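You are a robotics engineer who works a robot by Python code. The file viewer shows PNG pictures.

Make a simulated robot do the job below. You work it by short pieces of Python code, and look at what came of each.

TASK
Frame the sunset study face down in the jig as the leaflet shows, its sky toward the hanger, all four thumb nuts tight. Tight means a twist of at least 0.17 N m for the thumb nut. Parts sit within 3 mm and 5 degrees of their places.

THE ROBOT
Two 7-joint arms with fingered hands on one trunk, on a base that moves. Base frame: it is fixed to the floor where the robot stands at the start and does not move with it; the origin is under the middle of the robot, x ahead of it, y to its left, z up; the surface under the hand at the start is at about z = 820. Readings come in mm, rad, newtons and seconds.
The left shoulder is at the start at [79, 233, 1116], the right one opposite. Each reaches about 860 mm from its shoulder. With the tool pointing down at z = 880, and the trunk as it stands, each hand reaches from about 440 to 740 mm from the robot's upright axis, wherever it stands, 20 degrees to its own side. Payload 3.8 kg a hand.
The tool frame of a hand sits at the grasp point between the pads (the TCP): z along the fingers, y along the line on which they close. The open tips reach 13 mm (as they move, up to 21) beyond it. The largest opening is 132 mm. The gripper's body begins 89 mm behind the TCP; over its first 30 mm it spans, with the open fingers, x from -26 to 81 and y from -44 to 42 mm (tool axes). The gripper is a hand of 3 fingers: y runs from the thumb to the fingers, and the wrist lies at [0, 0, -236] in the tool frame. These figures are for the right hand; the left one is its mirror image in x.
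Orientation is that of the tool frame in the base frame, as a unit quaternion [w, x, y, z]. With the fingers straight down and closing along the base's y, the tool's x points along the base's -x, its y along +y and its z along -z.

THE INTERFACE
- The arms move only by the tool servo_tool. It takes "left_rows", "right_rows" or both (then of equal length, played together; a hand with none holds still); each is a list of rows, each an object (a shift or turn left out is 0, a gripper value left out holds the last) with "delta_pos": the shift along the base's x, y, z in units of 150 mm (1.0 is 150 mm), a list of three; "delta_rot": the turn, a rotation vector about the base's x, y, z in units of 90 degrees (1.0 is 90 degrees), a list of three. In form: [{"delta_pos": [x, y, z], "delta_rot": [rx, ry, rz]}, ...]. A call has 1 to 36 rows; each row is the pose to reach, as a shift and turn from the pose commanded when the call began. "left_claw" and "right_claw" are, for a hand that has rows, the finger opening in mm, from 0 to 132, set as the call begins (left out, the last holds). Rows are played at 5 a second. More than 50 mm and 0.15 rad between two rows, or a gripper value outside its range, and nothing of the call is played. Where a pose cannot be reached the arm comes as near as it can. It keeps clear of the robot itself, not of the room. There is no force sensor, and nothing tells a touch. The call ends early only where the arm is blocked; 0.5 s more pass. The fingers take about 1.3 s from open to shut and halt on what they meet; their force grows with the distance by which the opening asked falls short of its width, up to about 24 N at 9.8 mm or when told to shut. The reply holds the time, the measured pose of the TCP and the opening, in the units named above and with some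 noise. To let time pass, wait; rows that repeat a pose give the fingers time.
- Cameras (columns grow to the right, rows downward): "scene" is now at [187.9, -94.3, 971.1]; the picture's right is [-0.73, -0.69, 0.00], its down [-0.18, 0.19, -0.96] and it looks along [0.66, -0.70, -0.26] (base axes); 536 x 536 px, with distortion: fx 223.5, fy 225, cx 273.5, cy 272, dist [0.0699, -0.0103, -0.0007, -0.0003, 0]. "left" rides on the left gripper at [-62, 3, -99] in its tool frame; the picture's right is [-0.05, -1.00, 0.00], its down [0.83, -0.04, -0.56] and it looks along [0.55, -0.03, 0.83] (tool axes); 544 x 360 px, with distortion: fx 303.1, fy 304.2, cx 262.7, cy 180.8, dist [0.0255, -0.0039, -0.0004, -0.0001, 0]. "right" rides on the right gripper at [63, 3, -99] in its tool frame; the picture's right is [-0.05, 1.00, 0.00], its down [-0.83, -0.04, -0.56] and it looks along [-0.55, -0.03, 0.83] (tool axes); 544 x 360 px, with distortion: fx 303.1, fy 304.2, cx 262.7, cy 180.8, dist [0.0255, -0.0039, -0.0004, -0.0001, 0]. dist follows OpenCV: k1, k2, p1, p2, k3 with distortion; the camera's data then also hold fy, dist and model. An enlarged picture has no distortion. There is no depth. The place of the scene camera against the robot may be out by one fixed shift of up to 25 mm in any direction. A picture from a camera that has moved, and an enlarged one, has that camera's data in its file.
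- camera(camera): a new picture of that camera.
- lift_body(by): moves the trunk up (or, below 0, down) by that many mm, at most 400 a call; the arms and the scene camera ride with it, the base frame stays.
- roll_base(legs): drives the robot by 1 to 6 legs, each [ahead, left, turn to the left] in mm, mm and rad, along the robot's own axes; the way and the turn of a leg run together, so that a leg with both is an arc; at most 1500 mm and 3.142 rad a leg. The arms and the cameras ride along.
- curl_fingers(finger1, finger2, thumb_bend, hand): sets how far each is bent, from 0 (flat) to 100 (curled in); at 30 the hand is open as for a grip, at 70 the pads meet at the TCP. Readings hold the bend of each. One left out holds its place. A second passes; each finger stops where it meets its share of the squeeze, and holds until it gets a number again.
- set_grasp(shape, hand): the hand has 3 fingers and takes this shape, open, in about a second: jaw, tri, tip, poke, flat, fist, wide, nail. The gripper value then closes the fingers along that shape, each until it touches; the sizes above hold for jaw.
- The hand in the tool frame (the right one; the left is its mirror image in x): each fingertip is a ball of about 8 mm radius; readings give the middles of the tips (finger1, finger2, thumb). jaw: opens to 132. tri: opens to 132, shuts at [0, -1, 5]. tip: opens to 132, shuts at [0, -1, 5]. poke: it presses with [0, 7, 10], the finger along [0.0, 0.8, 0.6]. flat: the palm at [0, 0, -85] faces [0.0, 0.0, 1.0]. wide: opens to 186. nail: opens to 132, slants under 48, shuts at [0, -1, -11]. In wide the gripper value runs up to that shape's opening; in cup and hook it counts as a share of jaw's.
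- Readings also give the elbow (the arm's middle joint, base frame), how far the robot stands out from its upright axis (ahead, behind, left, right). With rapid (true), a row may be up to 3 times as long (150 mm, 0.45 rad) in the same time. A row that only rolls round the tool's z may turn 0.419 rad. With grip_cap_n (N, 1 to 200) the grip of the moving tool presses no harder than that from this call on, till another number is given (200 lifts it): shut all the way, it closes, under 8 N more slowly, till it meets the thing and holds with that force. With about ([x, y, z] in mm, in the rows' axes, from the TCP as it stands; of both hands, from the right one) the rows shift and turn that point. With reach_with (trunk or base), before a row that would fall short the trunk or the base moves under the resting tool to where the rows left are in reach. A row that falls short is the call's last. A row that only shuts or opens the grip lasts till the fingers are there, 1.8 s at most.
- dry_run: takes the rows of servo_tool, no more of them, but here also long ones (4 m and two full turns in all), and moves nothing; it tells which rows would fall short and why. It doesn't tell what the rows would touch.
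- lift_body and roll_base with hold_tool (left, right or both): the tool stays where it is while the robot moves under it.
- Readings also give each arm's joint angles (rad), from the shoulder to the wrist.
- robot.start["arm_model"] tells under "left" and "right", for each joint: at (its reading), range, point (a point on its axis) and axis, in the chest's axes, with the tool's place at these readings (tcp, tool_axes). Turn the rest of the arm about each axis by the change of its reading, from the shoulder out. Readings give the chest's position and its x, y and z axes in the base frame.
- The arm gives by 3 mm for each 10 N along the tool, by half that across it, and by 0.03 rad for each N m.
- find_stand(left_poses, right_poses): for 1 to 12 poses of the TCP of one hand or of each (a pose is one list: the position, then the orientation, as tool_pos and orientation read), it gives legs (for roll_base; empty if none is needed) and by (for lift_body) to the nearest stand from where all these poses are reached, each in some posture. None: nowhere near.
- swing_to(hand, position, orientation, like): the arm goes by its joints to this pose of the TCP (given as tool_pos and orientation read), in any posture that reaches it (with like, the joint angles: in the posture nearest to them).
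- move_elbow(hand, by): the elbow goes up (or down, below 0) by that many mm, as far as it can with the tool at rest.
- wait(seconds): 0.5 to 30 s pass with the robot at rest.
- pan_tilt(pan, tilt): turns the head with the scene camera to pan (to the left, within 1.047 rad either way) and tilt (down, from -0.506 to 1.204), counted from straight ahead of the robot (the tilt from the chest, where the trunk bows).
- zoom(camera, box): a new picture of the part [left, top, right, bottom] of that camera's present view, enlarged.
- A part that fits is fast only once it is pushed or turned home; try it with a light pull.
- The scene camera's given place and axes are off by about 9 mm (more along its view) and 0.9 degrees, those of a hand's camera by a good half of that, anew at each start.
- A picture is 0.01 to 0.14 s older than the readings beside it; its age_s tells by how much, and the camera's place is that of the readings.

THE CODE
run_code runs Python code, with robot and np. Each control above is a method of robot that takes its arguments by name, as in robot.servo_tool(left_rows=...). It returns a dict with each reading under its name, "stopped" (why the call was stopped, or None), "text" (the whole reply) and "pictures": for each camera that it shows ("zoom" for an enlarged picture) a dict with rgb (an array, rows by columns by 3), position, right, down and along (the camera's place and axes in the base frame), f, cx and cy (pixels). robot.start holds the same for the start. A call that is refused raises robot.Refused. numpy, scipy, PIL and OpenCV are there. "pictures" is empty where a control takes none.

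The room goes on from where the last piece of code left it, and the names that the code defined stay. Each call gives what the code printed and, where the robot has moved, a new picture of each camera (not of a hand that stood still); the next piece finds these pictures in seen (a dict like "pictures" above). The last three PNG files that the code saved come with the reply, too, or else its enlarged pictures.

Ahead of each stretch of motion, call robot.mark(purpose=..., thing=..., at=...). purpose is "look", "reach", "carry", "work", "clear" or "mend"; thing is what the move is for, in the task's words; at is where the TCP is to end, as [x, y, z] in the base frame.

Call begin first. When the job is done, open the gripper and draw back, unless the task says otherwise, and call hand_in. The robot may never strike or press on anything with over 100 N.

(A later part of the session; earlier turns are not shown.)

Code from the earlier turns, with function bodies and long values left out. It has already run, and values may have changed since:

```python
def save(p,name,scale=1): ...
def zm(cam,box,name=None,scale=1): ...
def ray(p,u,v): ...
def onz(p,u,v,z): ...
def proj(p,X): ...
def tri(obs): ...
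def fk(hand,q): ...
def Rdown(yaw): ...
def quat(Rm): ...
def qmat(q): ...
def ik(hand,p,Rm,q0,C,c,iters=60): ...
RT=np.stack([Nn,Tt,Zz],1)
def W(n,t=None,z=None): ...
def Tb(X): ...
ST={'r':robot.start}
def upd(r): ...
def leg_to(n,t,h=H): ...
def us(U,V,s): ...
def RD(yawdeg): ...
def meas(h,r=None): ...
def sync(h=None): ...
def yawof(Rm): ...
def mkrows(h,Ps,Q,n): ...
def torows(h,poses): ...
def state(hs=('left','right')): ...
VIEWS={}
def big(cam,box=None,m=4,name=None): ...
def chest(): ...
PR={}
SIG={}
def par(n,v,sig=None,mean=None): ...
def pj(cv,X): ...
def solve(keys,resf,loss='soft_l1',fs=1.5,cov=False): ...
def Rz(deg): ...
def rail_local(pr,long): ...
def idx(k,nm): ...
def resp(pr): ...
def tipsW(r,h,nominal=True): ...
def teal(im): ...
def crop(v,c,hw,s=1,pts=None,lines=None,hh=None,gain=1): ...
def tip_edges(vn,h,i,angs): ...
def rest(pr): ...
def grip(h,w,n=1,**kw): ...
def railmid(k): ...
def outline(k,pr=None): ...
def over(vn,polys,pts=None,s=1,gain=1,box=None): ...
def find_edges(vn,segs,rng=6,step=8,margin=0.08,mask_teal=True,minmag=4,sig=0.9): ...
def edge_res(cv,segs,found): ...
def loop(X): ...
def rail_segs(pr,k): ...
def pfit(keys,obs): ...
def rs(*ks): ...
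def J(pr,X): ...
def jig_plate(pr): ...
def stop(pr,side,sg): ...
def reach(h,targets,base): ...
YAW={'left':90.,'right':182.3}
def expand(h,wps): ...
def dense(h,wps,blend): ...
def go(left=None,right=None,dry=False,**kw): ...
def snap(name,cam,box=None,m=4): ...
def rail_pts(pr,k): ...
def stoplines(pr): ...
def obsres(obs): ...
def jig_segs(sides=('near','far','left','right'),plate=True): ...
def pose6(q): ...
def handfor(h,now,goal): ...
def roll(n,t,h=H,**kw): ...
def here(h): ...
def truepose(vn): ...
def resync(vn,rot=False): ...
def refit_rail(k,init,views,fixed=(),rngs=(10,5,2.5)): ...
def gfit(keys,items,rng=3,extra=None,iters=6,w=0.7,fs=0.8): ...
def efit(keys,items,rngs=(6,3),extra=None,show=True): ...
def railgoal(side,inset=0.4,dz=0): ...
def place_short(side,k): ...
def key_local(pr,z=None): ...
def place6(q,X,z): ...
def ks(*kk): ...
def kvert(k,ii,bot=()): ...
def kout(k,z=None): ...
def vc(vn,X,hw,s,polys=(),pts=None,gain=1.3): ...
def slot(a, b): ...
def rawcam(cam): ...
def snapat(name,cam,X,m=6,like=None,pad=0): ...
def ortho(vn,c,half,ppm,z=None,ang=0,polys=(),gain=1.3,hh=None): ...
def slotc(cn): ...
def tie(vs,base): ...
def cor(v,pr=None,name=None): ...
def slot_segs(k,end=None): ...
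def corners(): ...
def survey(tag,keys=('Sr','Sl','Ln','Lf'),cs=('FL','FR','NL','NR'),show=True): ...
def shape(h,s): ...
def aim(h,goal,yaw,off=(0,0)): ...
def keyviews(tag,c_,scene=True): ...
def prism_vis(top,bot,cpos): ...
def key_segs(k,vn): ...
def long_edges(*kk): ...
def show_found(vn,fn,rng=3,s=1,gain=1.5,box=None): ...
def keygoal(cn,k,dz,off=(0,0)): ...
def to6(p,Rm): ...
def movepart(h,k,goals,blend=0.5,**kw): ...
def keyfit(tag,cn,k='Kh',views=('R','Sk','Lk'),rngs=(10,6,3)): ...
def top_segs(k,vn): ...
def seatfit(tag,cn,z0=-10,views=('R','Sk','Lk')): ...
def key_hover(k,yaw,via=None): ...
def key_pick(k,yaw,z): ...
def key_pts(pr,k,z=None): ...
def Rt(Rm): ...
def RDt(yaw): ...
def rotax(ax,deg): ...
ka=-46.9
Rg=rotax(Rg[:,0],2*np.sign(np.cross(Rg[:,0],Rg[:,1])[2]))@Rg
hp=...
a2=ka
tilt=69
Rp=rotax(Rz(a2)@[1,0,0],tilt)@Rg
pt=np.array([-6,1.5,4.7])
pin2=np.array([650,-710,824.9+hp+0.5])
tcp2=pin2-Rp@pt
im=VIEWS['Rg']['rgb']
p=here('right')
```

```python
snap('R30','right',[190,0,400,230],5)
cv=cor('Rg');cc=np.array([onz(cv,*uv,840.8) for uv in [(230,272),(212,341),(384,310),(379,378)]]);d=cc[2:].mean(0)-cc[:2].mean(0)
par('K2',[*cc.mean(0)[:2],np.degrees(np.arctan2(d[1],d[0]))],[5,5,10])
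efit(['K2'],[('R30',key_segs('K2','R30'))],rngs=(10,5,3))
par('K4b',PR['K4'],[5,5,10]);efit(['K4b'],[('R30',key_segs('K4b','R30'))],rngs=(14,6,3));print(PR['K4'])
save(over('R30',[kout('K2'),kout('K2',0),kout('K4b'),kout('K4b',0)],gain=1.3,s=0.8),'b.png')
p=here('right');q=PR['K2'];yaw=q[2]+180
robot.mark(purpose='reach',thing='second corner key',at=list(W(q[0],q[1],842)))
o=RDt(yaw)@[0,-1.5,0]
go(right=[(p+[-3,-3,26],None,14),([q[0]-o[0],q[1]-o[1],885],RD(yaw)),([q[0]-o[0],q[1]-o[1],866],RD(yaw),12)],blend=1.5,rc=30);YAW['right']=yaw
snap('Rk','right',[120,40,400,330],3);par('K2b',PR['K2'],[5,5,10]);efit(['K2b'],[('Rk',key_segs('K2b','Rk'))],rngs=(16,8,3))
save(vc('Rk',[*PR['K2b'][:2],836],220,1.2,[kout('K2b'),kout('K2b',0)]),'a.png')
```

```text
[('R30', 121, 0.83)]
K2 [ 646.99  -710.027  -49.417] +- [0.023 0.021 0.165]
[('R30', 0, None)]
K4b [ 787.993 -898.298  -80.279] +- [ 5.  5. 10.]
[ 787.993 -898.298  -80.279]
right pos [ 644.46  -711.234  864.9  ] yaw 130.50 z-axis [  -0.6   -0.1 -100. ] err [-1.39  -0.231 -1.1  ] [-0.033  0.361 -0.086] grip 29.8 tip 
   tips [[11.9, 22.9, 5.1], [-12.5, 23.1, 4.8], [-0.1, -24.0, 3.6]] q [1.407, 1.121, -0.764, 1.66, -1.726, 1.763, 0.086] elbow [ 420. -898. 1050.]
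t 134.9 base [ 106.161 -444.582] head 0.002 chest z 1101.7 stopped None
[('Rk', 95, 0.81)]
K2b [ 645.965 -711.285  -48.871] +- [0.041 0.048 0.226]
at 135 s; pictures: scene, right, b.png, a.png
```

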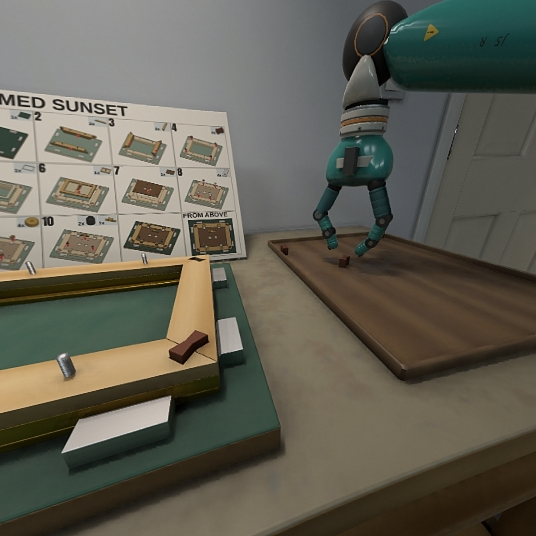

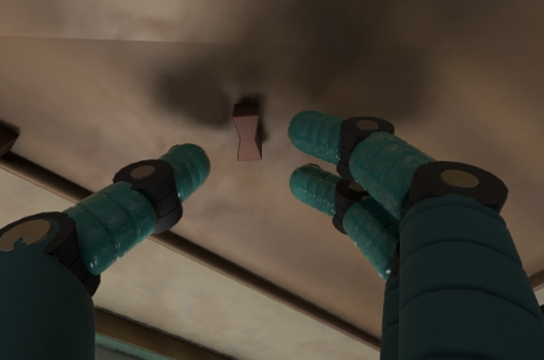

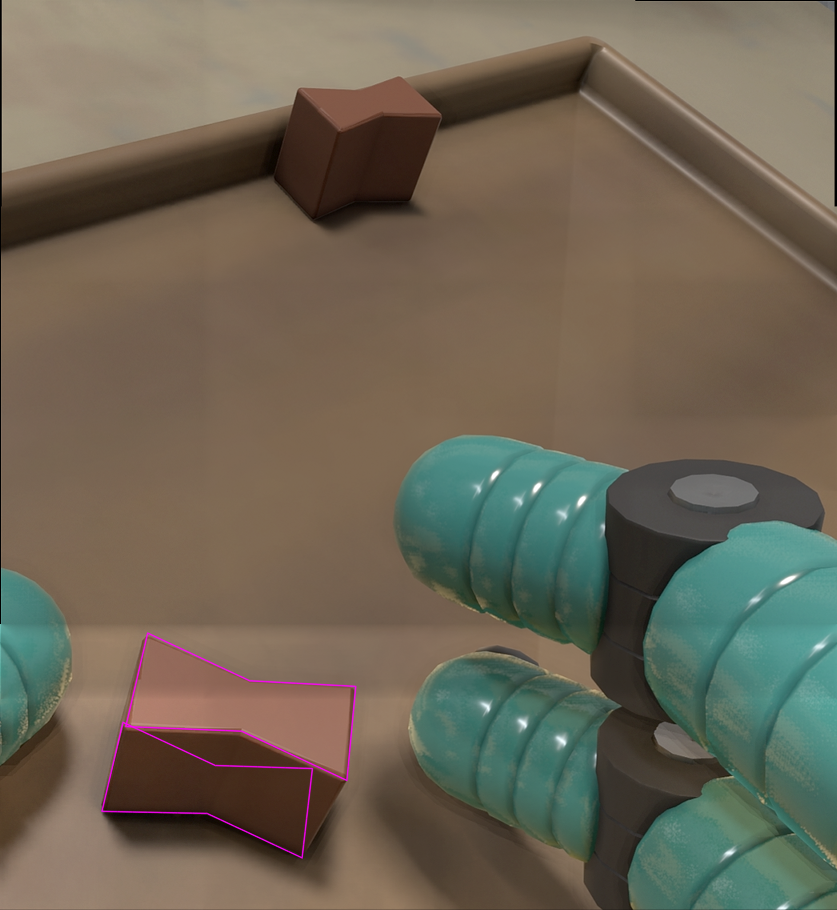

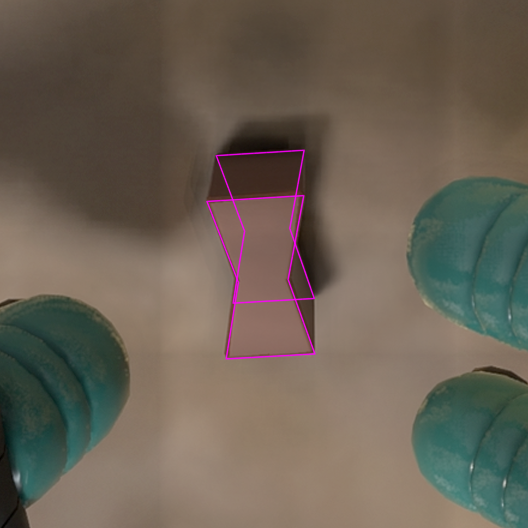

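```python
key_pick('K2',131.0,843.2)
def key_carry(cn,ky,z=885.5,via=None,left=None):
    c_,a=slotc(cn)
    robot.mark(purpose='carry',thing='corner key to its slot',at=list(W(c_[0],c_[1],878)))
    p=here('right');o=RDt(ky)@[0,-1.5,0];tg=c_-o
    go(right=[(p+[0,0,62],None,20)]+(via or [])+[([tg[0],tg[1],915],ky),([tg[0],tg[1],z],ky,12)],left=left,blend=2)
    pm,Rm=meas('right');pm=Tb(pm);Rm=RT.T@Rm
    par('Kh',to6(pm+Rm@[0,-1.6,17.2],Rz(ky+180)),[3,3,6,2,4,4])
key_carry('NL',225,via=[([590,-520,915],180)])
r=upd(robot.pan_tilt(pan=0.3,tilt=0.4))
keyviews('31',slotc('NL')[0]);keyfit('31','NL',rngs=(20,12,6,3))
```

```text
right pos [ 645.852 -711.184  841.9  ] yaw 131.07 z-axis [  -0.2    0.  -100. ] err [-0.598  0.657 -1.3  ] [0.026 0.112 0.069] grip 29.8 tip 
   tips [[11.9, 22.9, 5.1], [-12.5, 23.1, 4.8], [-0.1, -24.0, 3.6]] q [1.374, 1.108, -0.78, 1.653, -1.756, 1.723, 0.068] elbow [ 417. -899. 1037.]
t 135.9 base [ 106.161 -444.582] head 0.002 chest z 1101.7 stopped None
right pos [ 645.813 -711.092  842.1  ] yaw 131.07 z-axis [  -0.2    0.  -100. ] err [-0.637  0.749 -1.1  ] [0.026 0.112 0.069] grip 5.9 tip 
   tips [[11.5, 9.2, 4.3], [-12.5, 9.6, 5.3], [0.0, -12.2, 4.4]] q [1.374, 1.108, -0.78, 1.653, -1.756, 1.723, 0.068] elbow [ 417. -899. 1037.]
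t 137.5 base [ 106.161 -444.582] head 0.002 chest z 1101.7 stopped None
right pos [ 459.939 -237.117  885.1  ] yaw -135.01 z-axis [   0.2   -0.3 -100. ] err [-0.687 -0.503 -0.4  ] [-0.19  -0.128 -0.009] grip 5.9 tip 
   tips [[11.3, 8.0, 4.7], [-12.5, 9.6, 5.3], [0.0, -12.2, 4.4]] q [2.026, 0.049, -1.215, 1.363, -1.634, 1.646, -0.627] elbow [ 478. -534. 1102.]
t 142.2 base [ 106.161 -444.582] head 0.002 chest z 1102.3 stopped None
[('R31', 75, 0.27), ('R31', 90, 0.7)]
[('R31', 79, 0.61), ('Sk31', 53, 1.3), ('Lk31', 53, 0.52)]
Kh [ 458.707 -235.393   46.782  868.11     1.679    0.614] +- [0.041 0.052 0.157 0.051 0.206 0.176]
offset in key axes [-0.477  0.73   4.263] yaw 0.5494577300746855
at 144 s; pictures: scene, right, b.png, a.png
```

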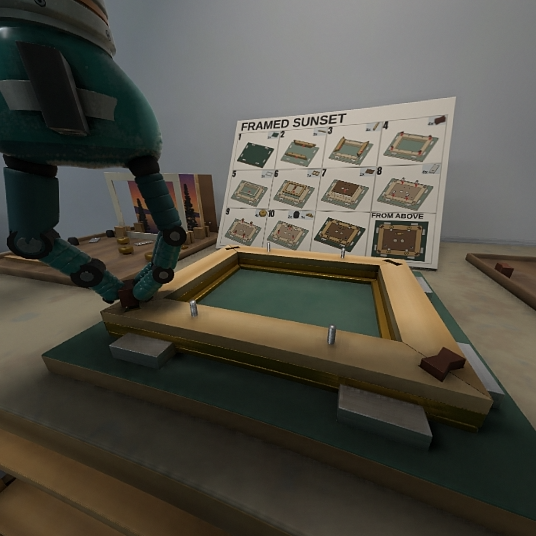

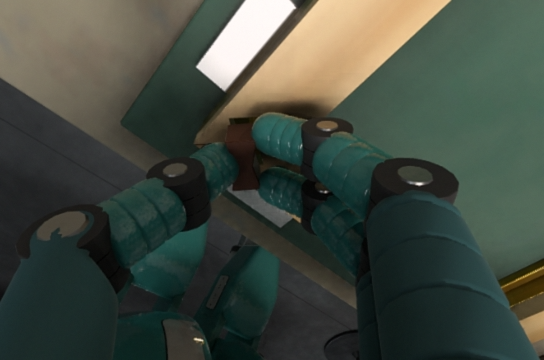

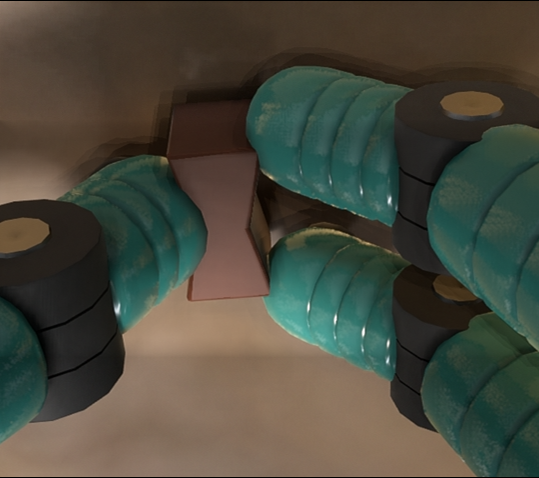

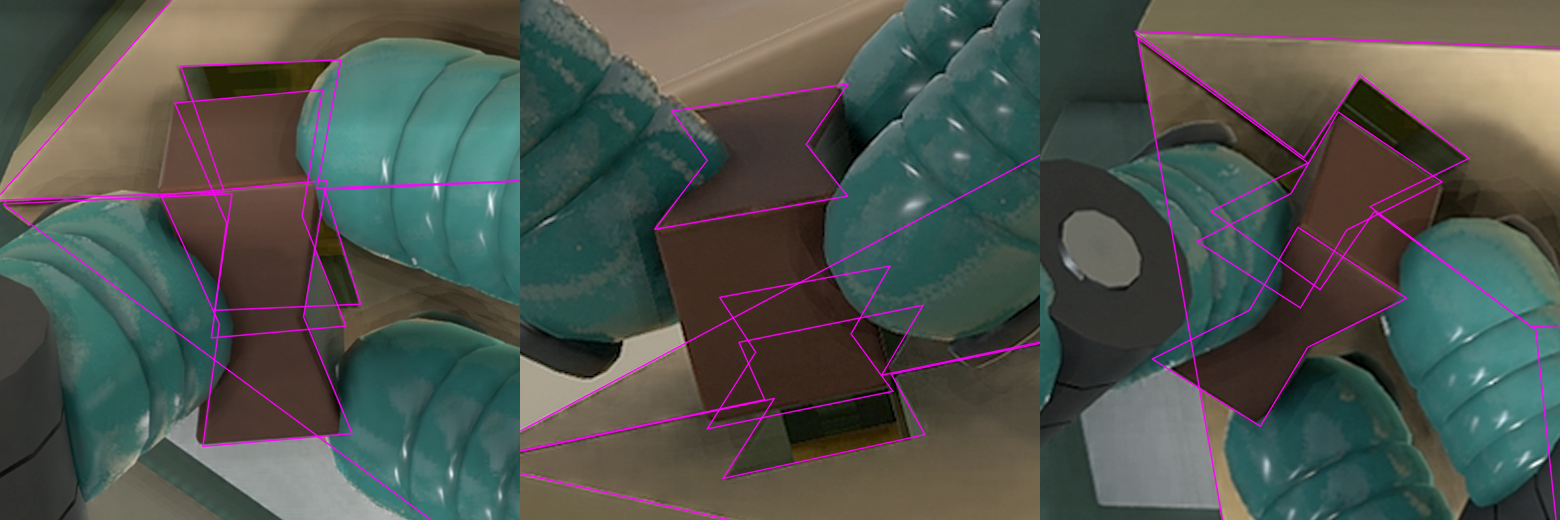

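```python
PR['Kh'][2]-=0.7
movepart('right','Kh',[(keygoal('NL','Kh',1.3),3)])
keyviews('32',slotc('NL')[0]);keyfit('32','NL',rngs=(8,5,3))
```

```text
right pos [ 460.596 -236.619  883.3  ] yaw -135.00 z-axis [   1.    -2.9 -100. ] err [-0.701 -0.36   0.715] [-0.001  0.032 -0.16 ] grip 5.8 tip 
   tips [[12.5, 10.5, 5.0], [-12.5, 9.6, 5.3], [0.0, -12.2, 4.4]] q [2.039, 0.026, -1.227, 1.328, -1.632, 1.662, -0.635] elbow [ 472. -528. 1103.]
t 144.3 base [ 106.161 -444.582] head 0.002 chest z 1102.3 stopped None
[('R32', 92, 0.29), ('R32', 94, 0.64)]
[('R32', 72, 0.68), ('Sk32', 43, 0.77), ('Lk32', 51, 0.89)]
Kh [ 459.684 -234.441   46.99   865.073    1.535   -0.378] +- [0.052 0.069 0.16  0.052 0.236 0.184]
offset in key axes [0.886 0.683 1.226] yaw 0.7574877462326342
at 144 s; pictures: scene, right, a.png
```

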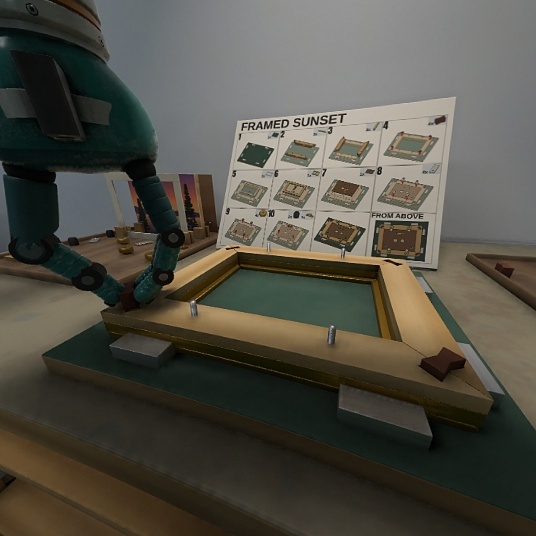

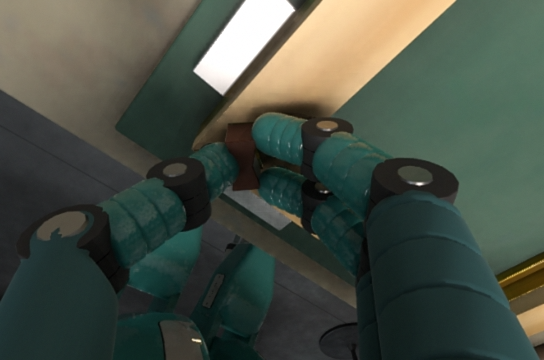

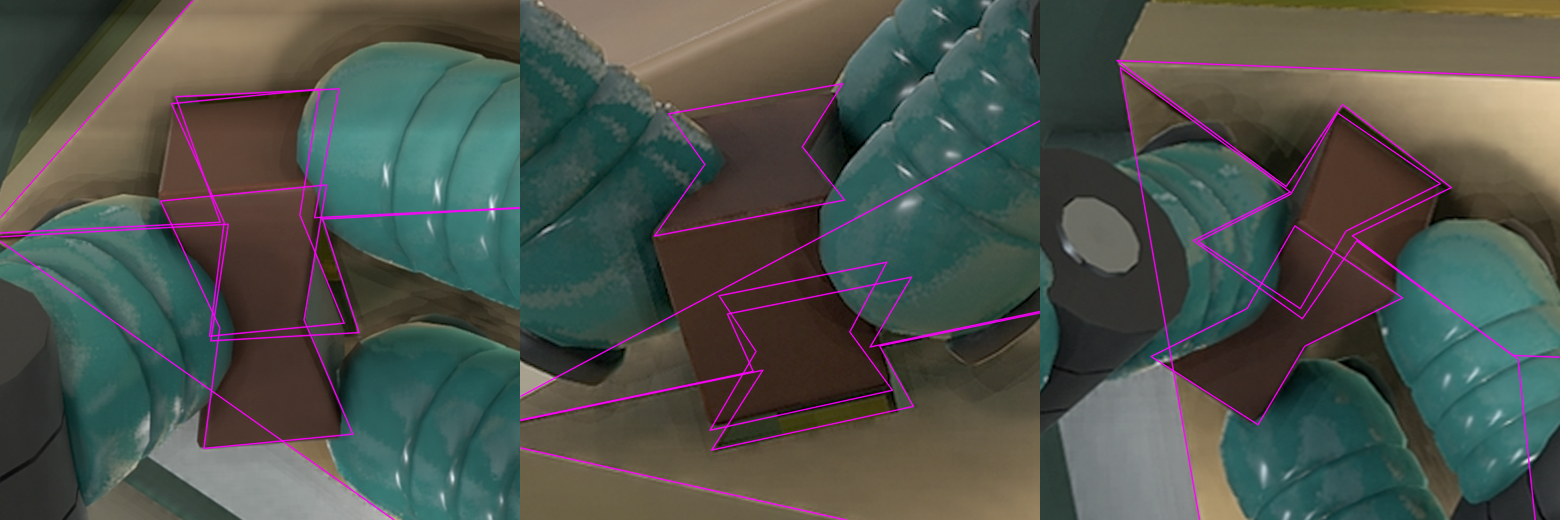

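```python
def key_insert(cn,corr,dz,h='right'):
    p=here(h);Rk=Rz(PR['Kh'][2]);d=Rk@[corr[0],corr[1],0];y=YAW[h]
    go(**{h:[(p+d+[0,0,-0.2],None,1.5),(p+d+[0,0,-dz],None,1.5)]},blend=0.5)
    PR['Kh'][:2]+=d[:2];PR['Kh'][3]-=dz-1;SIG['Kh']=(PR['Kh'].copy(),np.array([2,2,2,3,1.5,1.5]))
key_insert('NL',(-0.75,-0.55),4.2)
keyviews('33',slotc('NL')[0]);keyfit('33','NL',rngs=(12,6,3))
```

```text
right pos [ 460.803 -238.379  878.5  ] yaw -135.00 z-axis [   1.    -2.9 -100. ] err [-0.385 -1.196  0.115] [-0.001  0.032 -0.16 ] grip 5.3 tip 
   tips [[12.5, 10.5, 5.0], [-12.2, 9.9, 6.3], [0.0, -12.2, 4.4]] q [2.032, 0.028, -1.232, 1.332, -1.635, 1.656, -0.634] elbow [ 473. -528. 1100.]
t 145.4 base [ 106.161 -444.582] head 0.002 chest z 1102.3 stopped None
[('R33', 94, 0.25), ('R33', 91, 0.5)]
[('R33', 70, 0.74), ('Sk33', 44, 0.48), ('Lk33', 42, 1.15)]
Kh [ 459.609 -235.574   47.306  861.352    3.518    1.593] +- [0.047 0.063 0.169 0.042 0.234 0.185]
offset in key axes [ 0.016 -0.046 -2.495] yaw 1.0739360475581137
at 145 s; pictures: scene, right, a.png
```

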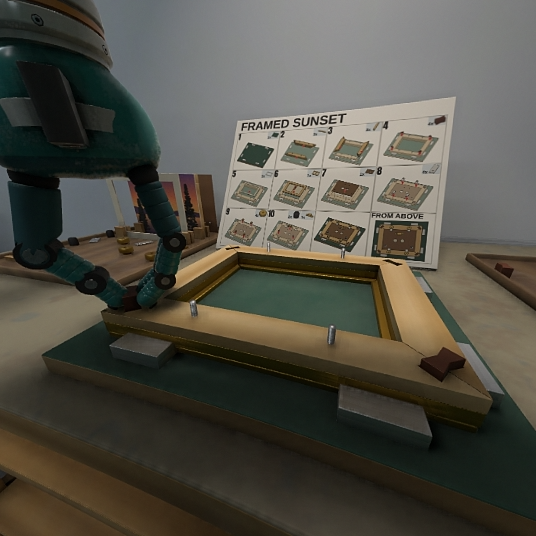

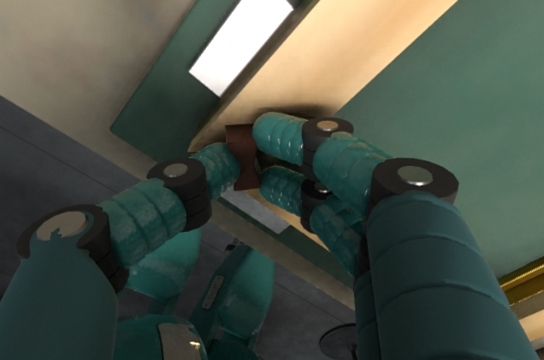

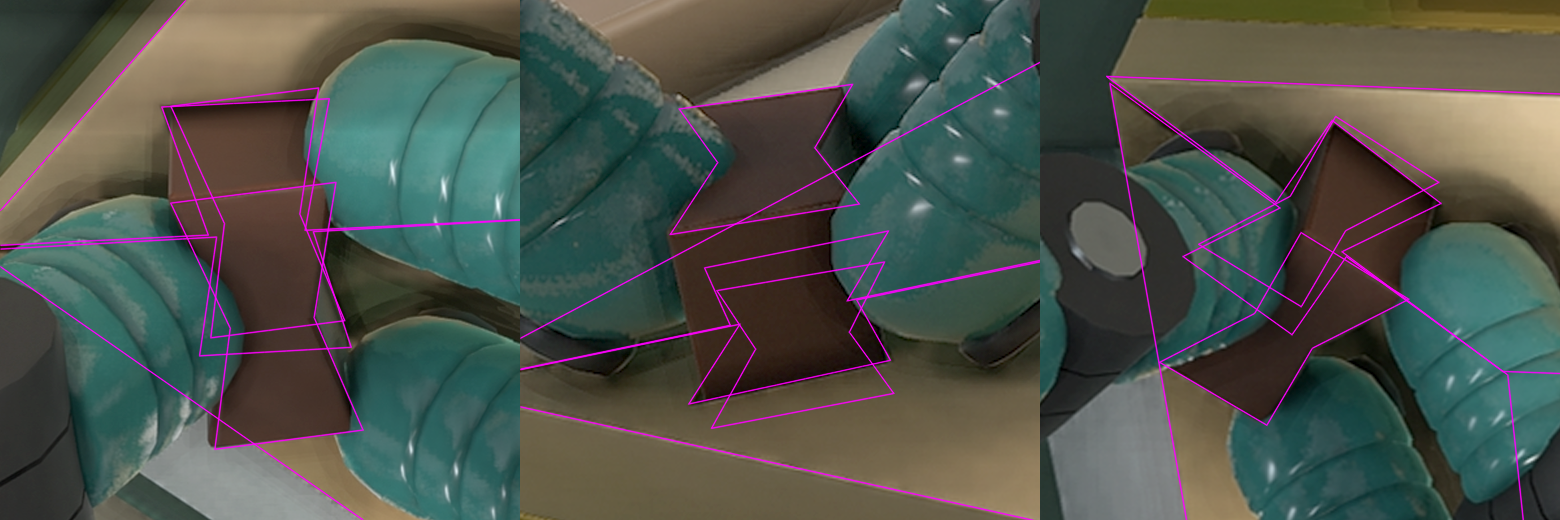

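```python
def key_release(cn,tag,up=0.5):
    p=here('right');robot.mark(purpose='clear',thing='corner key',at=list(W(p+[0,0,22])))
    go(right=[(p+[0,0,up],None,2)],rc=22,blend=0,hold=2,quiet=True)
    go(right=[(p+[0,0,22],None,10)],blend=0.8)
    seatfit(tag,cn)
key_release('NL','34')
```

```text
right pos [ 461.592 -237.934  899.4  ] yaw -135.00 z-axis [   1.3   -2.7 -100. ] err [ 0.403 -0.751 -0.985] [ 0.128 -0.158 -0.156] grip 23.2 tip 
   tips [[11.8, 18.6, 5.5], [-12.1, 18.7, 5.1], [-0.6, -19.6, 4.0]] q [2.066, 0.037, -1.201, 1.328, -1.607, 1.686, -0.637] elbow [ 475. -527. 1112.]
t 148.4 base [ 106.161 -444.582] head 0.002 chest z 1102.3 stopped None
[('R34', 52, 0.99), ('Sk34', 44, 0.52), ('Lk34', 40, 1.15)]
KeyNL [ 460.327 -235.974 -132.424  853.535    0.887   -0.278] +- [0.154 0.149 0.233 0.044 0.54  0.528]
depth 10.311622113322642
at 148 s; pictures: scene, right, a.png
```

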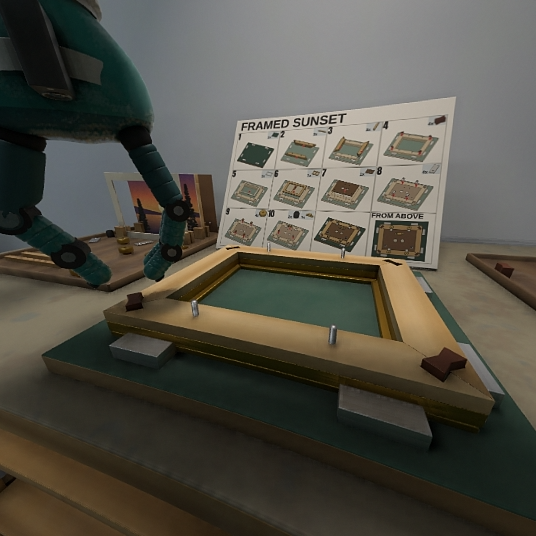

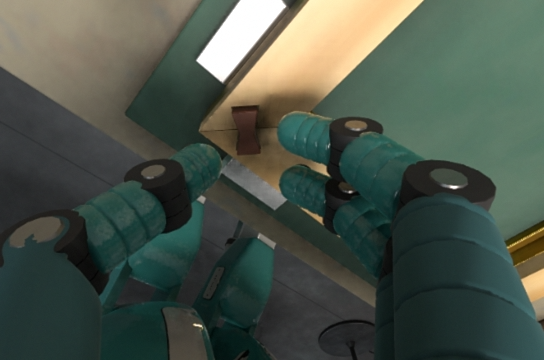

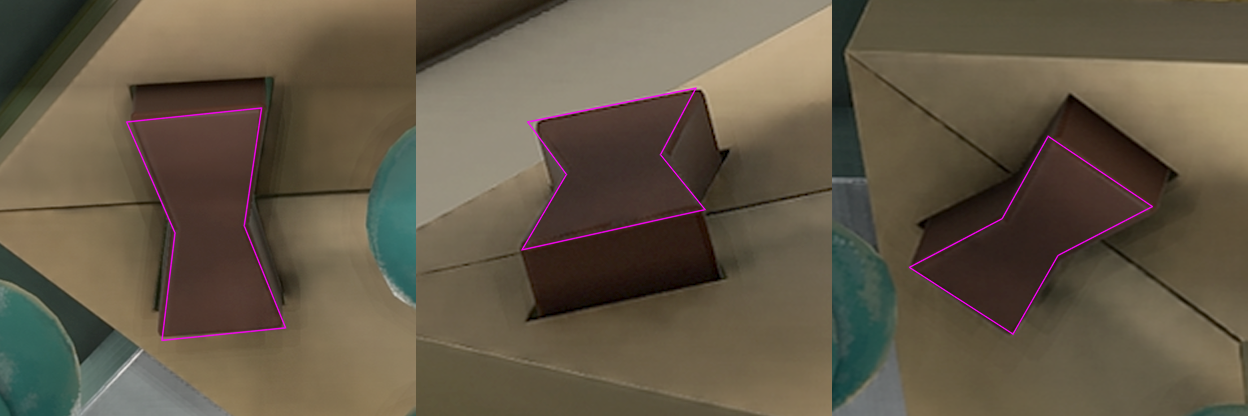

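```python
def pinch_R(axis_deg,skew=18.5,tilt=4):
    """table orientation for a thumb+finger2 pinch; axis from thumb to finger2"""
    Rg=RDt(axis_deg-90+skew);return rotax(Rg[:,0],tilt*np.sign(np.cross(Rg[:,0],Rg[:,1])[2]))@Rg
q=PR['K3'];ka=q[2]+180;Rg=pinch_R(ka);pt=np.array([-6,0.5,4.5])
pin=np.array([q[0],q[1],837.6])+Rz(ka+90)@[2.2,0,0];tcp=pin-Rg@pt
robot.mark(purpose='reach',thing='third corner key',at=list(W(tcp)))
p=here('right')
go(right=[(p+[0,-15,18],None,20),([620,-560,925],140),(tcp+[0,0,55],ka-71.5),(tcp+[0,0,19],RT@Rg,14)],blend=2,rc=27);YAW['right']=ka-71.5
snap('Rk','right',[120,40,400,330],3);par('K3b',PR['K3'],[5,5,10]);efit(['K3b'],[('Rk',key_segs('K3b','Rk'))],rngs=(16,8,3));print(PR['K3'])
pm,Rm=meas('right');print(Tb(pm+Rm@pt),pin)
im=vc('Rk',[*PR['K3b'][:2],836],260,1.2,[kout('K3b'),kout('K3b',0)]);save(im,'b.png')
cv=cor('Rk');save(ortho('Rk',[*PR['K3b'][:2],835],30,10,polys=[kout('K3b',10.1)],gain=1.6),'c.png')
survey('35',cs=('FL','FR'))
```

```text
right pos [ 743.519 -641.172  858.6  ] yaw 101.56 z-axis [ -7.3  -1.4 -99.7] err [-1.802  0.527 -2.454] [ 0.01   0.249 -0.13 ] grip 26.4 tip 
   tips [[11.9, 20.6, 5.4], [-11.1, 20.2, 5.0], [-0.2, -23.3, 4.2]] q [1.78, 0.773, -1.147, 0.974, -1.639, 1.669, 0.377] elbow [ 495. -778. 1089.]
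t 153.5 base [ 106.161 -444.582] head 0.002 chest z 1102.3 stopped None
[('Rk', 102, 0.72)]
K3b [ 742.9   -634.536   -7.001] +- [0.038 0.043 0.296]
[ 743.572 -633.803   -6.816]
[ 741.502 -635.456  854.156] [ 743.311 -635.988  837.6  ]
Sr [ 552.015 -487.659   -0.277  864.085    0.141   -0.026]
Sl [ 553.595 -220.244  179.757  863.869   -0.344   -0.021]
Ln [ 443.322 -353.808  -90.493  863.916    0.008    0.021]
Lf [ 661.926 -354.773   89.655  863.813   -0.048    0.006]
NR centre [ 459.175 -471.109  863.985] len 22.64 gap 0.34 shear 1.06 dz 0.19
FR centre [ 644.694 -471.93   864.032] len 22.28 gap -0.04 shear -0.49 dz -0.25
FL centre [ 646.111 -237.122  863.849] len 22.69 gap 0.36 shear 0.05 dz 0.29
NL centre [ 460.886 -236.355  863.918] len 22.79 gap 0.47 shear -0.06 dz -0.00
at 153 s; pictures: scene, right, b.png, c.png, a.png
```

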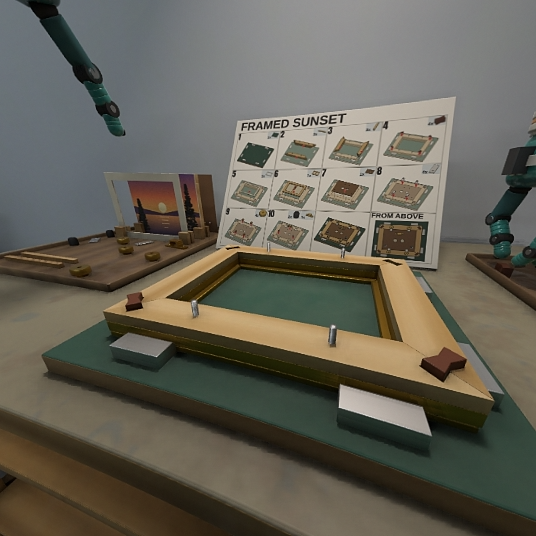

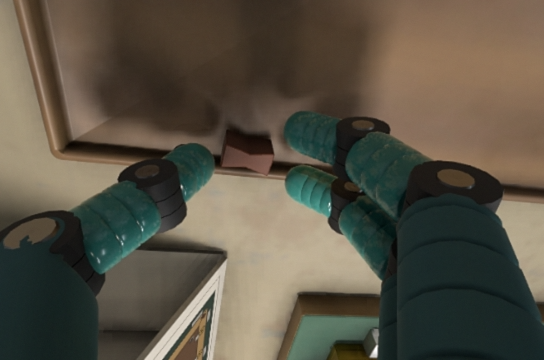

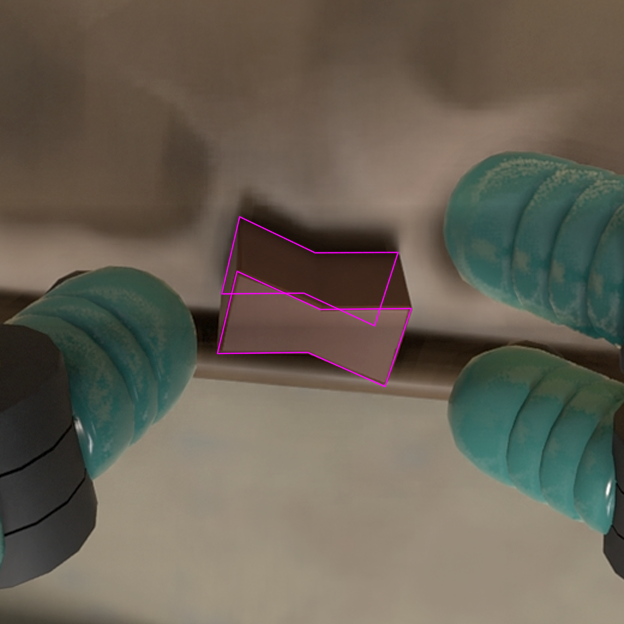

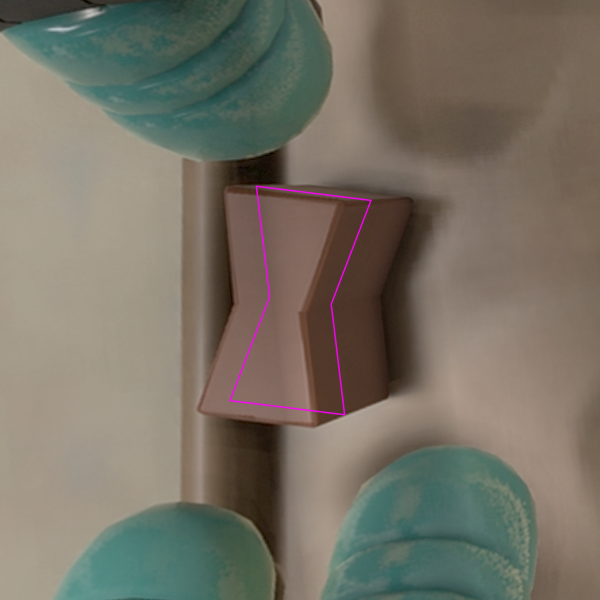

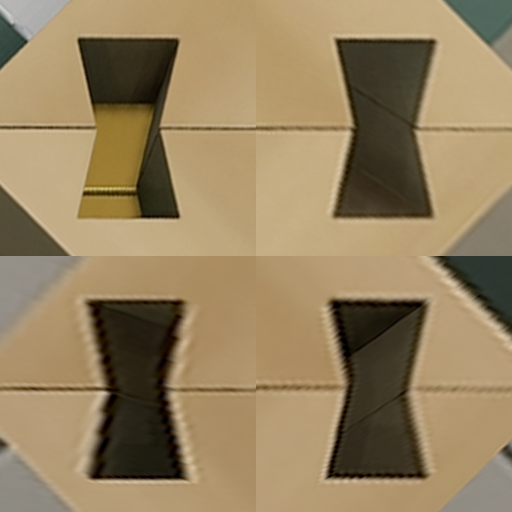

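```python
q=PR['K3b'];ka=q[2]+180;Rg=pinch_R(ka+2.2)
pin=np.array([q[0],q[1],837.6])+Rz(ka+90)@[2.3,0,0]
pm,Rm=meas('right');bias=Tb(pm)-here('right');bias[2]=-2.0
tcp=pin-Rg@np.array([-6,-1,4.5])-bias
go(right=[(tcp+[0,0,12],RT@Rg,5),(tcp,RT@Rg,4)],blend=0.7);YAW['right']=ka+2.2-71.5
r=grip('right',0,n=3,grip_cap_n=9)
snap('Rg','right',[150,70,350,230],3);save(over('Rg',[],gain=1.4),'a.png')
```

```text
right pos [ 744.733 -644.785  841.9  ] yaw 103.35 z-axis [ -7.5  -1.6 -99.7] err [-0.445 -1.448 -2.259] [ 0.016  0.418 -0.355] grip 26.4 tip 
   tips [[11.9, 20.6, 5.4], [-11.1, 20.2, 5.0], [-0.2, -23.3, 4.2]] q [1.758, 0.764, -1.155, 0.963, -1.649, 1.642, 0.335] elbow [ 496. -779. 1082.]
t 154.7 base [ 106.161 -444.582] head 0.002 chest z 1102.2 stopped None
right pos [ 744.733 -644.785  842.1  ] yaw 103.35 z-axis [ -7.5  -1.6 -99.7] err [-0.445 -1.448 -2.059] [ 0.016  0.418 -0.355] grip 11.4 tip 
   tips [[11.6, 5.8, 3.0], [-13.1, 16.6, 5.9], [0.2, -14.9, 3.7]] q [1.758, 0.764, -1.155, 0.965, -1.649, 1.642, 0.335] elbow [ 496. -779. 1082.]
t 156.2 base [ 106.161 -444.582] head 0.002 chest z 1102.3 stopped None
at 156 s; pictures: scene, right, a.png
```

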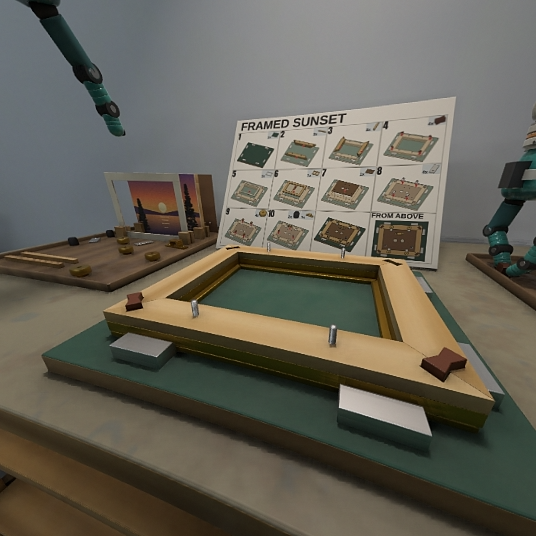

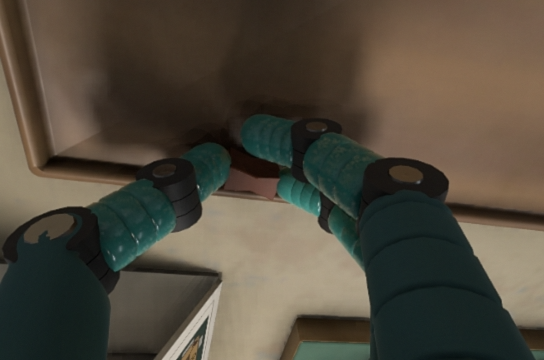

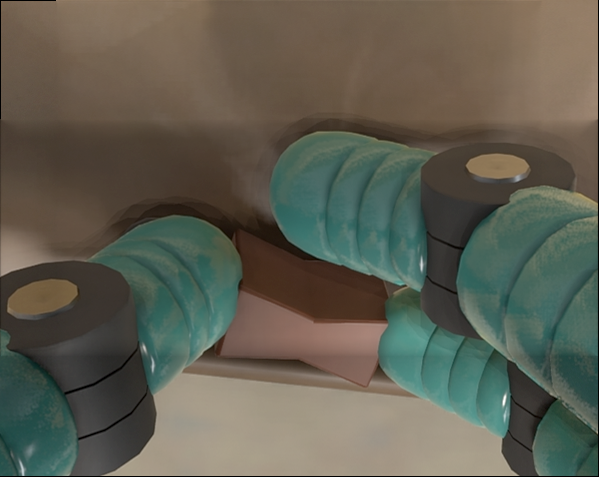

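```python
par('K3c',PR['K3b'],[5,5,10])
pfit(['K3c'],[('Rg',lambda pr:key_pts(pr,'K3c')[[0,2,4]],[(219,356),(366,386),(316,321)])])
efit(['K3c'],[('Rg',key_segs('K3c','Rg'))],rngs=(6,3))
q=PR['K3c'];T=tipsW(ST['r'],'right');print((T-[q[0],q[1],824.9])@Rz(q[2]))
```

```text
[('K3c', array([ 742.332, -634.478,   -7.783]))] res [-1.7 -0.8  3.3  3.  -1.4 -1.7]
[('Rg', 65, 0.93)]
K3c [ 742.5   -634.158   -8.089] +- [0.067 0.043 0.346]
[[  2.346 -23.198  14.631]
 [-16.912  -4.218  12.617]
 [ 17.34   -5.06   12.367]]
at 156 s; pictures: none, as the robot has not moved
```

```python
p=here('right')
robot.mark(purpose='work',thing='third corner key, drawn off the rim',at=list(W(p+[0,-20,0])))
go(right=[(p+[0,-0.5,1.6],None,2),(p+[0,-20,1.6],None,6),(p+[0,-20,0.2],None,2)],blend=0.6)
grip('right',27,n=1)
snap('Rg','right',[150,70,350,230],3)
par('K3',PR['K3c']+[0,-20,0],[5,5,10]);efit(['K3'],[('Rg',key_segs('K3','Rg'))],rngs=(14,8,3))
save(over('Rg',[kout('K3'),kout('K3',0)],gain=1.4),'a.png')
```

```text
right pos [ 743.713 -663.81   845.1  ] yaw 103.35 z-axis [ -7.5  -1.6 -99.7] err [-1.466 -0.473  0.741] [ 0.016  0.418 -0.355] grip 10.0 tip 
   tips [[12.1, 1.1, 2.3], [-11.9, 17.9, 5.5], [0.5, -14.5, 4.2]] q [1.749, 0.801, -1.152, 0.969, -1.644, 1.642, 0.302] elbow [ 491. -786. 1082.]
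t 157.8 base [ 106.161 -444.582] head 0.002 chest z 1102.3 stopped None
right pos [ 743.713 -663.81   845.2  ] yaw 103.35 z-axis [ -7.5  -1.6 -99.7] err [-1.466 -0.473  0.841] [ 0.016  0.418 -0.355] grip 26.6 tip 
   tips [[11.8, 19.8, 4.4], [-11.9, 21.3, 4.7], [0.3, -21.3, 4.3]] q [1.749, 0.801, -1.152, 0.97, -1.644, 1.642, 0.304] elbow [ 491. -786. 1082.]
t 159.0 base [ 106.161 -444.582] head 0.002 chest z 1102.3 stopped None
[('Rg', 95, 0.29)]
K3 [ 742.567 -657.541   -6.534] +- [0.032 0.042 0.26 ]
at 159 s; pictures: scene, right, a.png
```

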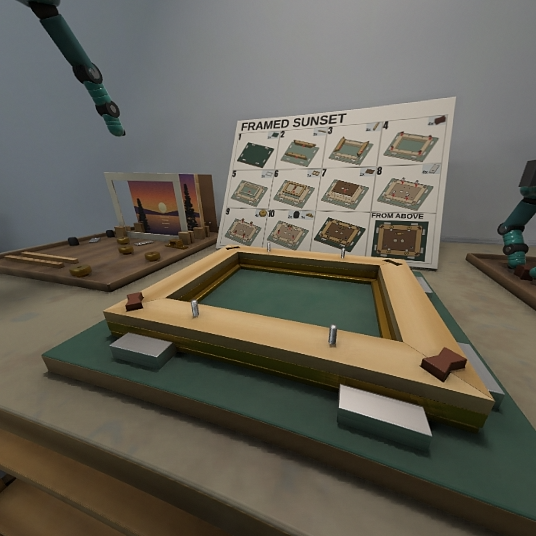

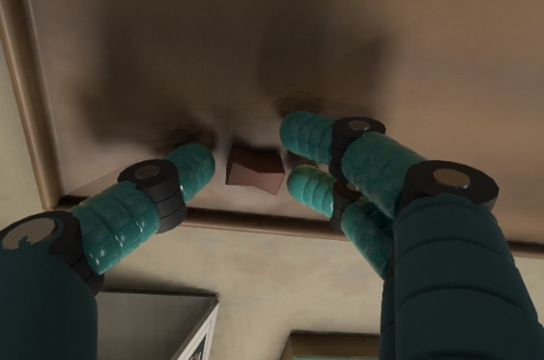

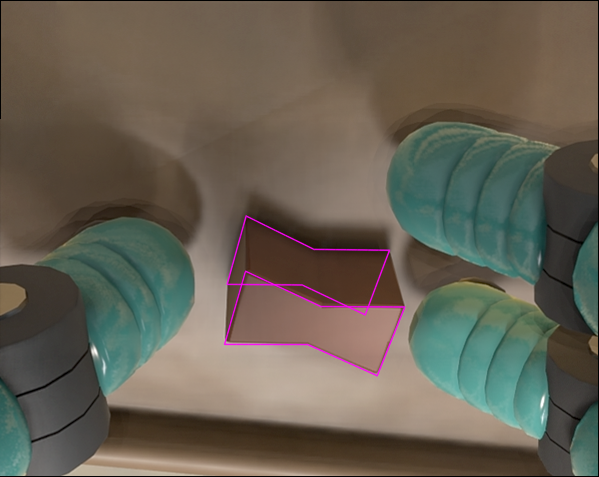

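```python
p=here('right');q=PR['K3'];yaw=q[2]+180;o=RDt(yaw)@[0,-1.5,0]
robot.mark(purpose='reach',thing='third corner key',at=list(W(q[0],q[1],842)))
go(right=[(p+[0,0,17],None,10),([q[0]-o[0],q[1]-o[1],863],yaw)],blend=1)
snap('Rk','right',[120,40,400,330],3);par('K3b',PR['K3'],[5,5,10]);efit(['K3b'],[('Rk',key_segs('K3b','Rk'))],rngs=(16,8,3))
def key_pick(k,yaw,z,zb=None):
    q=aim('right',PR[k+'b'],yaw,(0,-1.2))
    if zb is None: zb=np.clip(Tb(meas('right')[0])[2]-here('right')[2],-2.5,1.5)*0.8
    go(right=[([q[0],q[1],z-zb+6],yaw,10),([q[0],q[1],z-zb],yaw,4)],blend=0.8,rc=20)
    e=Tb(meas('right')[0])[2]-z
    if e>1.6: go(right=[(here('right')-[0,0,e-0.3],None,3)],blend=0)
    r=grip('right',0,n=2,grip_cap_n=10)
    snap('Rg','right',[170,90,350,250],3);save(over('Rg',[],gain=1.3),'b.png')
key_pick('K3',PR['K3b'][2]+180,842.0)
```

```text
right pos [ 742.029 -658.331  862.5  ] yaw 173.32 z-axis [   0.3   -0.6 -100. ] err [-0.367  0.7   -0.5  ] [-0.324 -0.163 -0.143] grip 26.7 tip 
   tips [[12.5, 20.6, 4.8], [-11.9, 21.3, 4.7], [0.3, -21.3, 4.3]] q [1.752, 0.881, -1.154, 1.136, -1.642, 1.599, -0.826] elbow [ 484. -809. 1092.]
t 161.8 base [ 106.161 -444.582] head 0.002 chest z 1102.3 stopped None
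[('Rk', 95, 0.6)]
K3b [ 742.22  -656.136   -7.055] +- [0.052 0.034 0.206]
right pos [ 742.448 -658.805  841.7  ] yaw 172.82 z-axis [   0.3   -0.4 -100. ] err [ 0.009 -0.778 -0.7  ] [-0.211 -0.145 -0.124] grip 20.2 tip 
   tips [[12.6, 18.0, 5.0], [-11.7, 17.8, 5.6], [0.0, -19.6, 4.7]] q [1.724, 0.866, -1.162, 1.122, -1.658, 1.564, -0.82] elbow [ 482. -807. 1083.]
t 163.1 base [ 106.161 -444.582] head 0.002 chest z 1102.3 stopped None
right pos [ 742.435 -659.028  842.   ] yaw 172.82 z-axis [   0.3   -0.4 -100. ] err [-0.005 -1.001 -0.4  ] [-0.211 -0.145 -0.124] grip 7.1 tip 
   tips [[11.6, 9.3, 4.5], [-11.7, 8.5, 4.9], [-0.4, -11.9, 3.6]] q [1.724, 0.866, -1.162, 1.122, -1.658, 1.564, -0.82] elbow [ 482. -807. 1083.]
t 164.4 base [ 106.161 -444.582] head 0.002 chest z 1102.2 stopped None
at 164 s; pictures: scene, right, b.png
```

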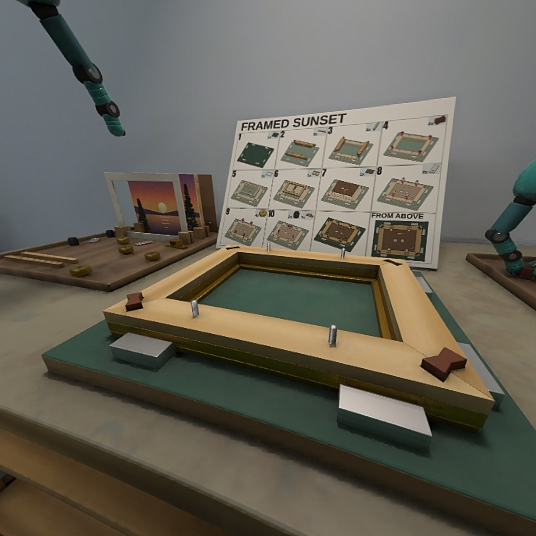

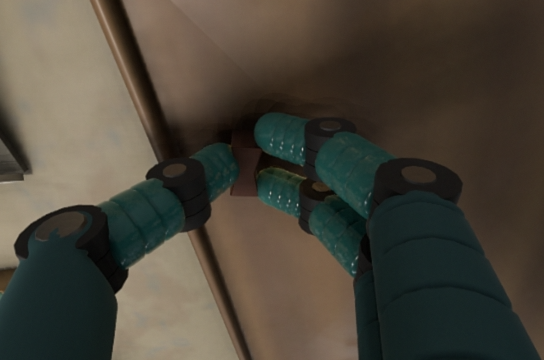

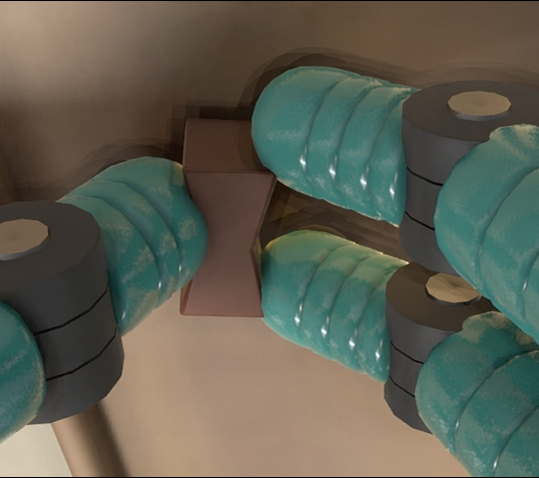

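```python
key_carry('FL',139,via=[([660,-560,915],160)])
PR['Kh'][2]=-45;PR['Kh'][:2]+=Rz(-41)[:2,:2]@[-1.2,0];SIG['Kh']=(PR['Kh'].copy(),np.array([3,3,6,2,3,3]))
keyviews('36',slotc('FL')[0]);keyfit('36','FL',rngs=(20,12,6,3))
```

```text
right pos [ 647.009 -259.005  911.4  ] yaw 140.16 z-axis [  -0.4    0.3 -100. ] err [  1.883 -20.751  25.9  ] [0.149 0.209 1.16 ] grip 6.3 tip 
   tips [[11.9, 10.3, 5.6], [-11.7, 8.5, 4.9], [-0.2, -11.8, 3.7]] q [2.22, -0.218, -1.206, 0.122, -1.58, 1.621, -0.077] elbow [ 418. -452. 1135.]
t 168.4 base [ 106.161 -444.582] head 0.002 chest z 1103.3 stopped None
[('R36', 163, 0.28), ('R36', 136, 0.67)]
[('R36', 80, 0.7), ('Sk36', 42, 0.37), ('Lk36', 24, 0.65)]
Kh [ 646.615 -256.072  -47.57   895.354    1.218    0.63 ] +- [0.056 0.057 0.167 0.066 0.221 0.224]
offset in key axes [ 13.792 -13.006  31.506] yaw -2.412212228710672
at 168 s; pictures: scene, right, a.png
```

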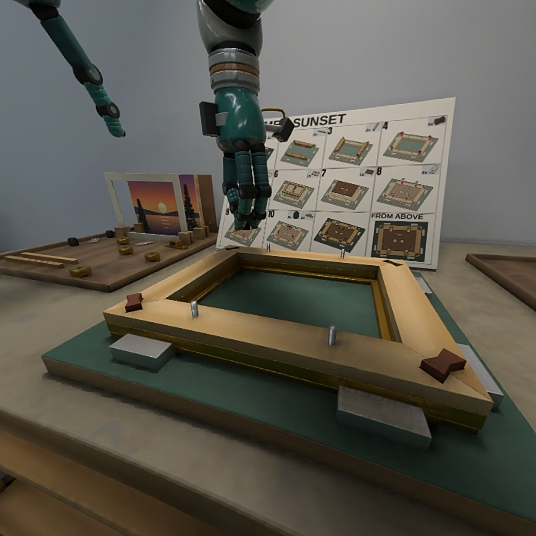

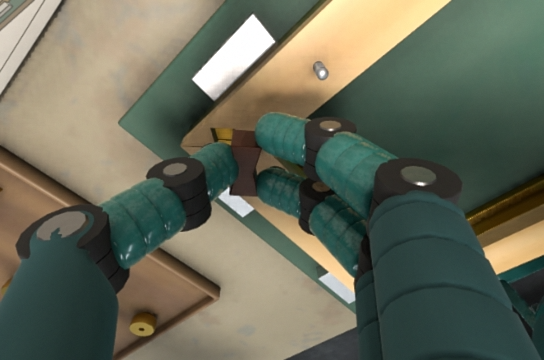

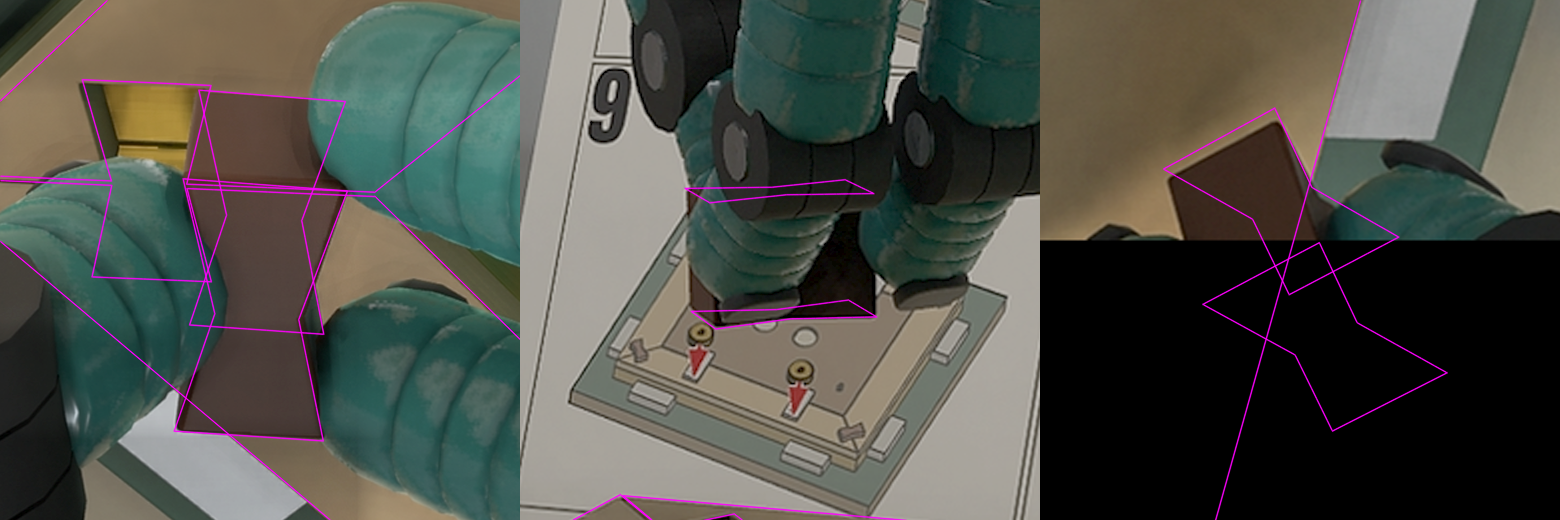

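```python
print(ST['r']['text'][:700])
print([k for k in ST['r'] if k not in robot.start])
```

```text
t: 168.4
left_tool_pos: [469.3, -292.0, 1030.7]
left_orientation: [0.002, -0.549, 0.836, -0.001]
left_grip_width: 131.8
left_shape: jaw
left_bend: [30.0, 30.0, 30.0]
left_fingertips: [[-12.0, 74.1, 4.9], [11.4, 74.7, 5.4], [0.2, -75.3, 3.7]]
left_joint angles: [2.028, 1.717, -1.279, 1.902, -1.218, 1.731, 0.675]
left_elbow: [306.1, -47.1, 1207.9]
right_tool_pos: [493.6, -492.0, 911.4]
right_orientation: [-0.001, 0.853, -0.522, -0.002]
right_grip_width: 6.3
right_shape: tip
right_bend: [68.0, 70.0, 68.0]
right_fingertips: [[11.9, 10.3, 5.6], [-11.7, 8.5, 4.9], [-0.2, -11.8, 3.7]]
right_joint angles: [2.22, -0.218, -1.206, 0.122, -1.58, 1.621, -0.077]
right_elbow: [207.4, -579.6, 1134.8]
right 
['right hand out of reach, approached as far as the arm can', "right joints allow a turn about the tool's z of"]
at 168 s; pictures: none, as the robot has not moved
```

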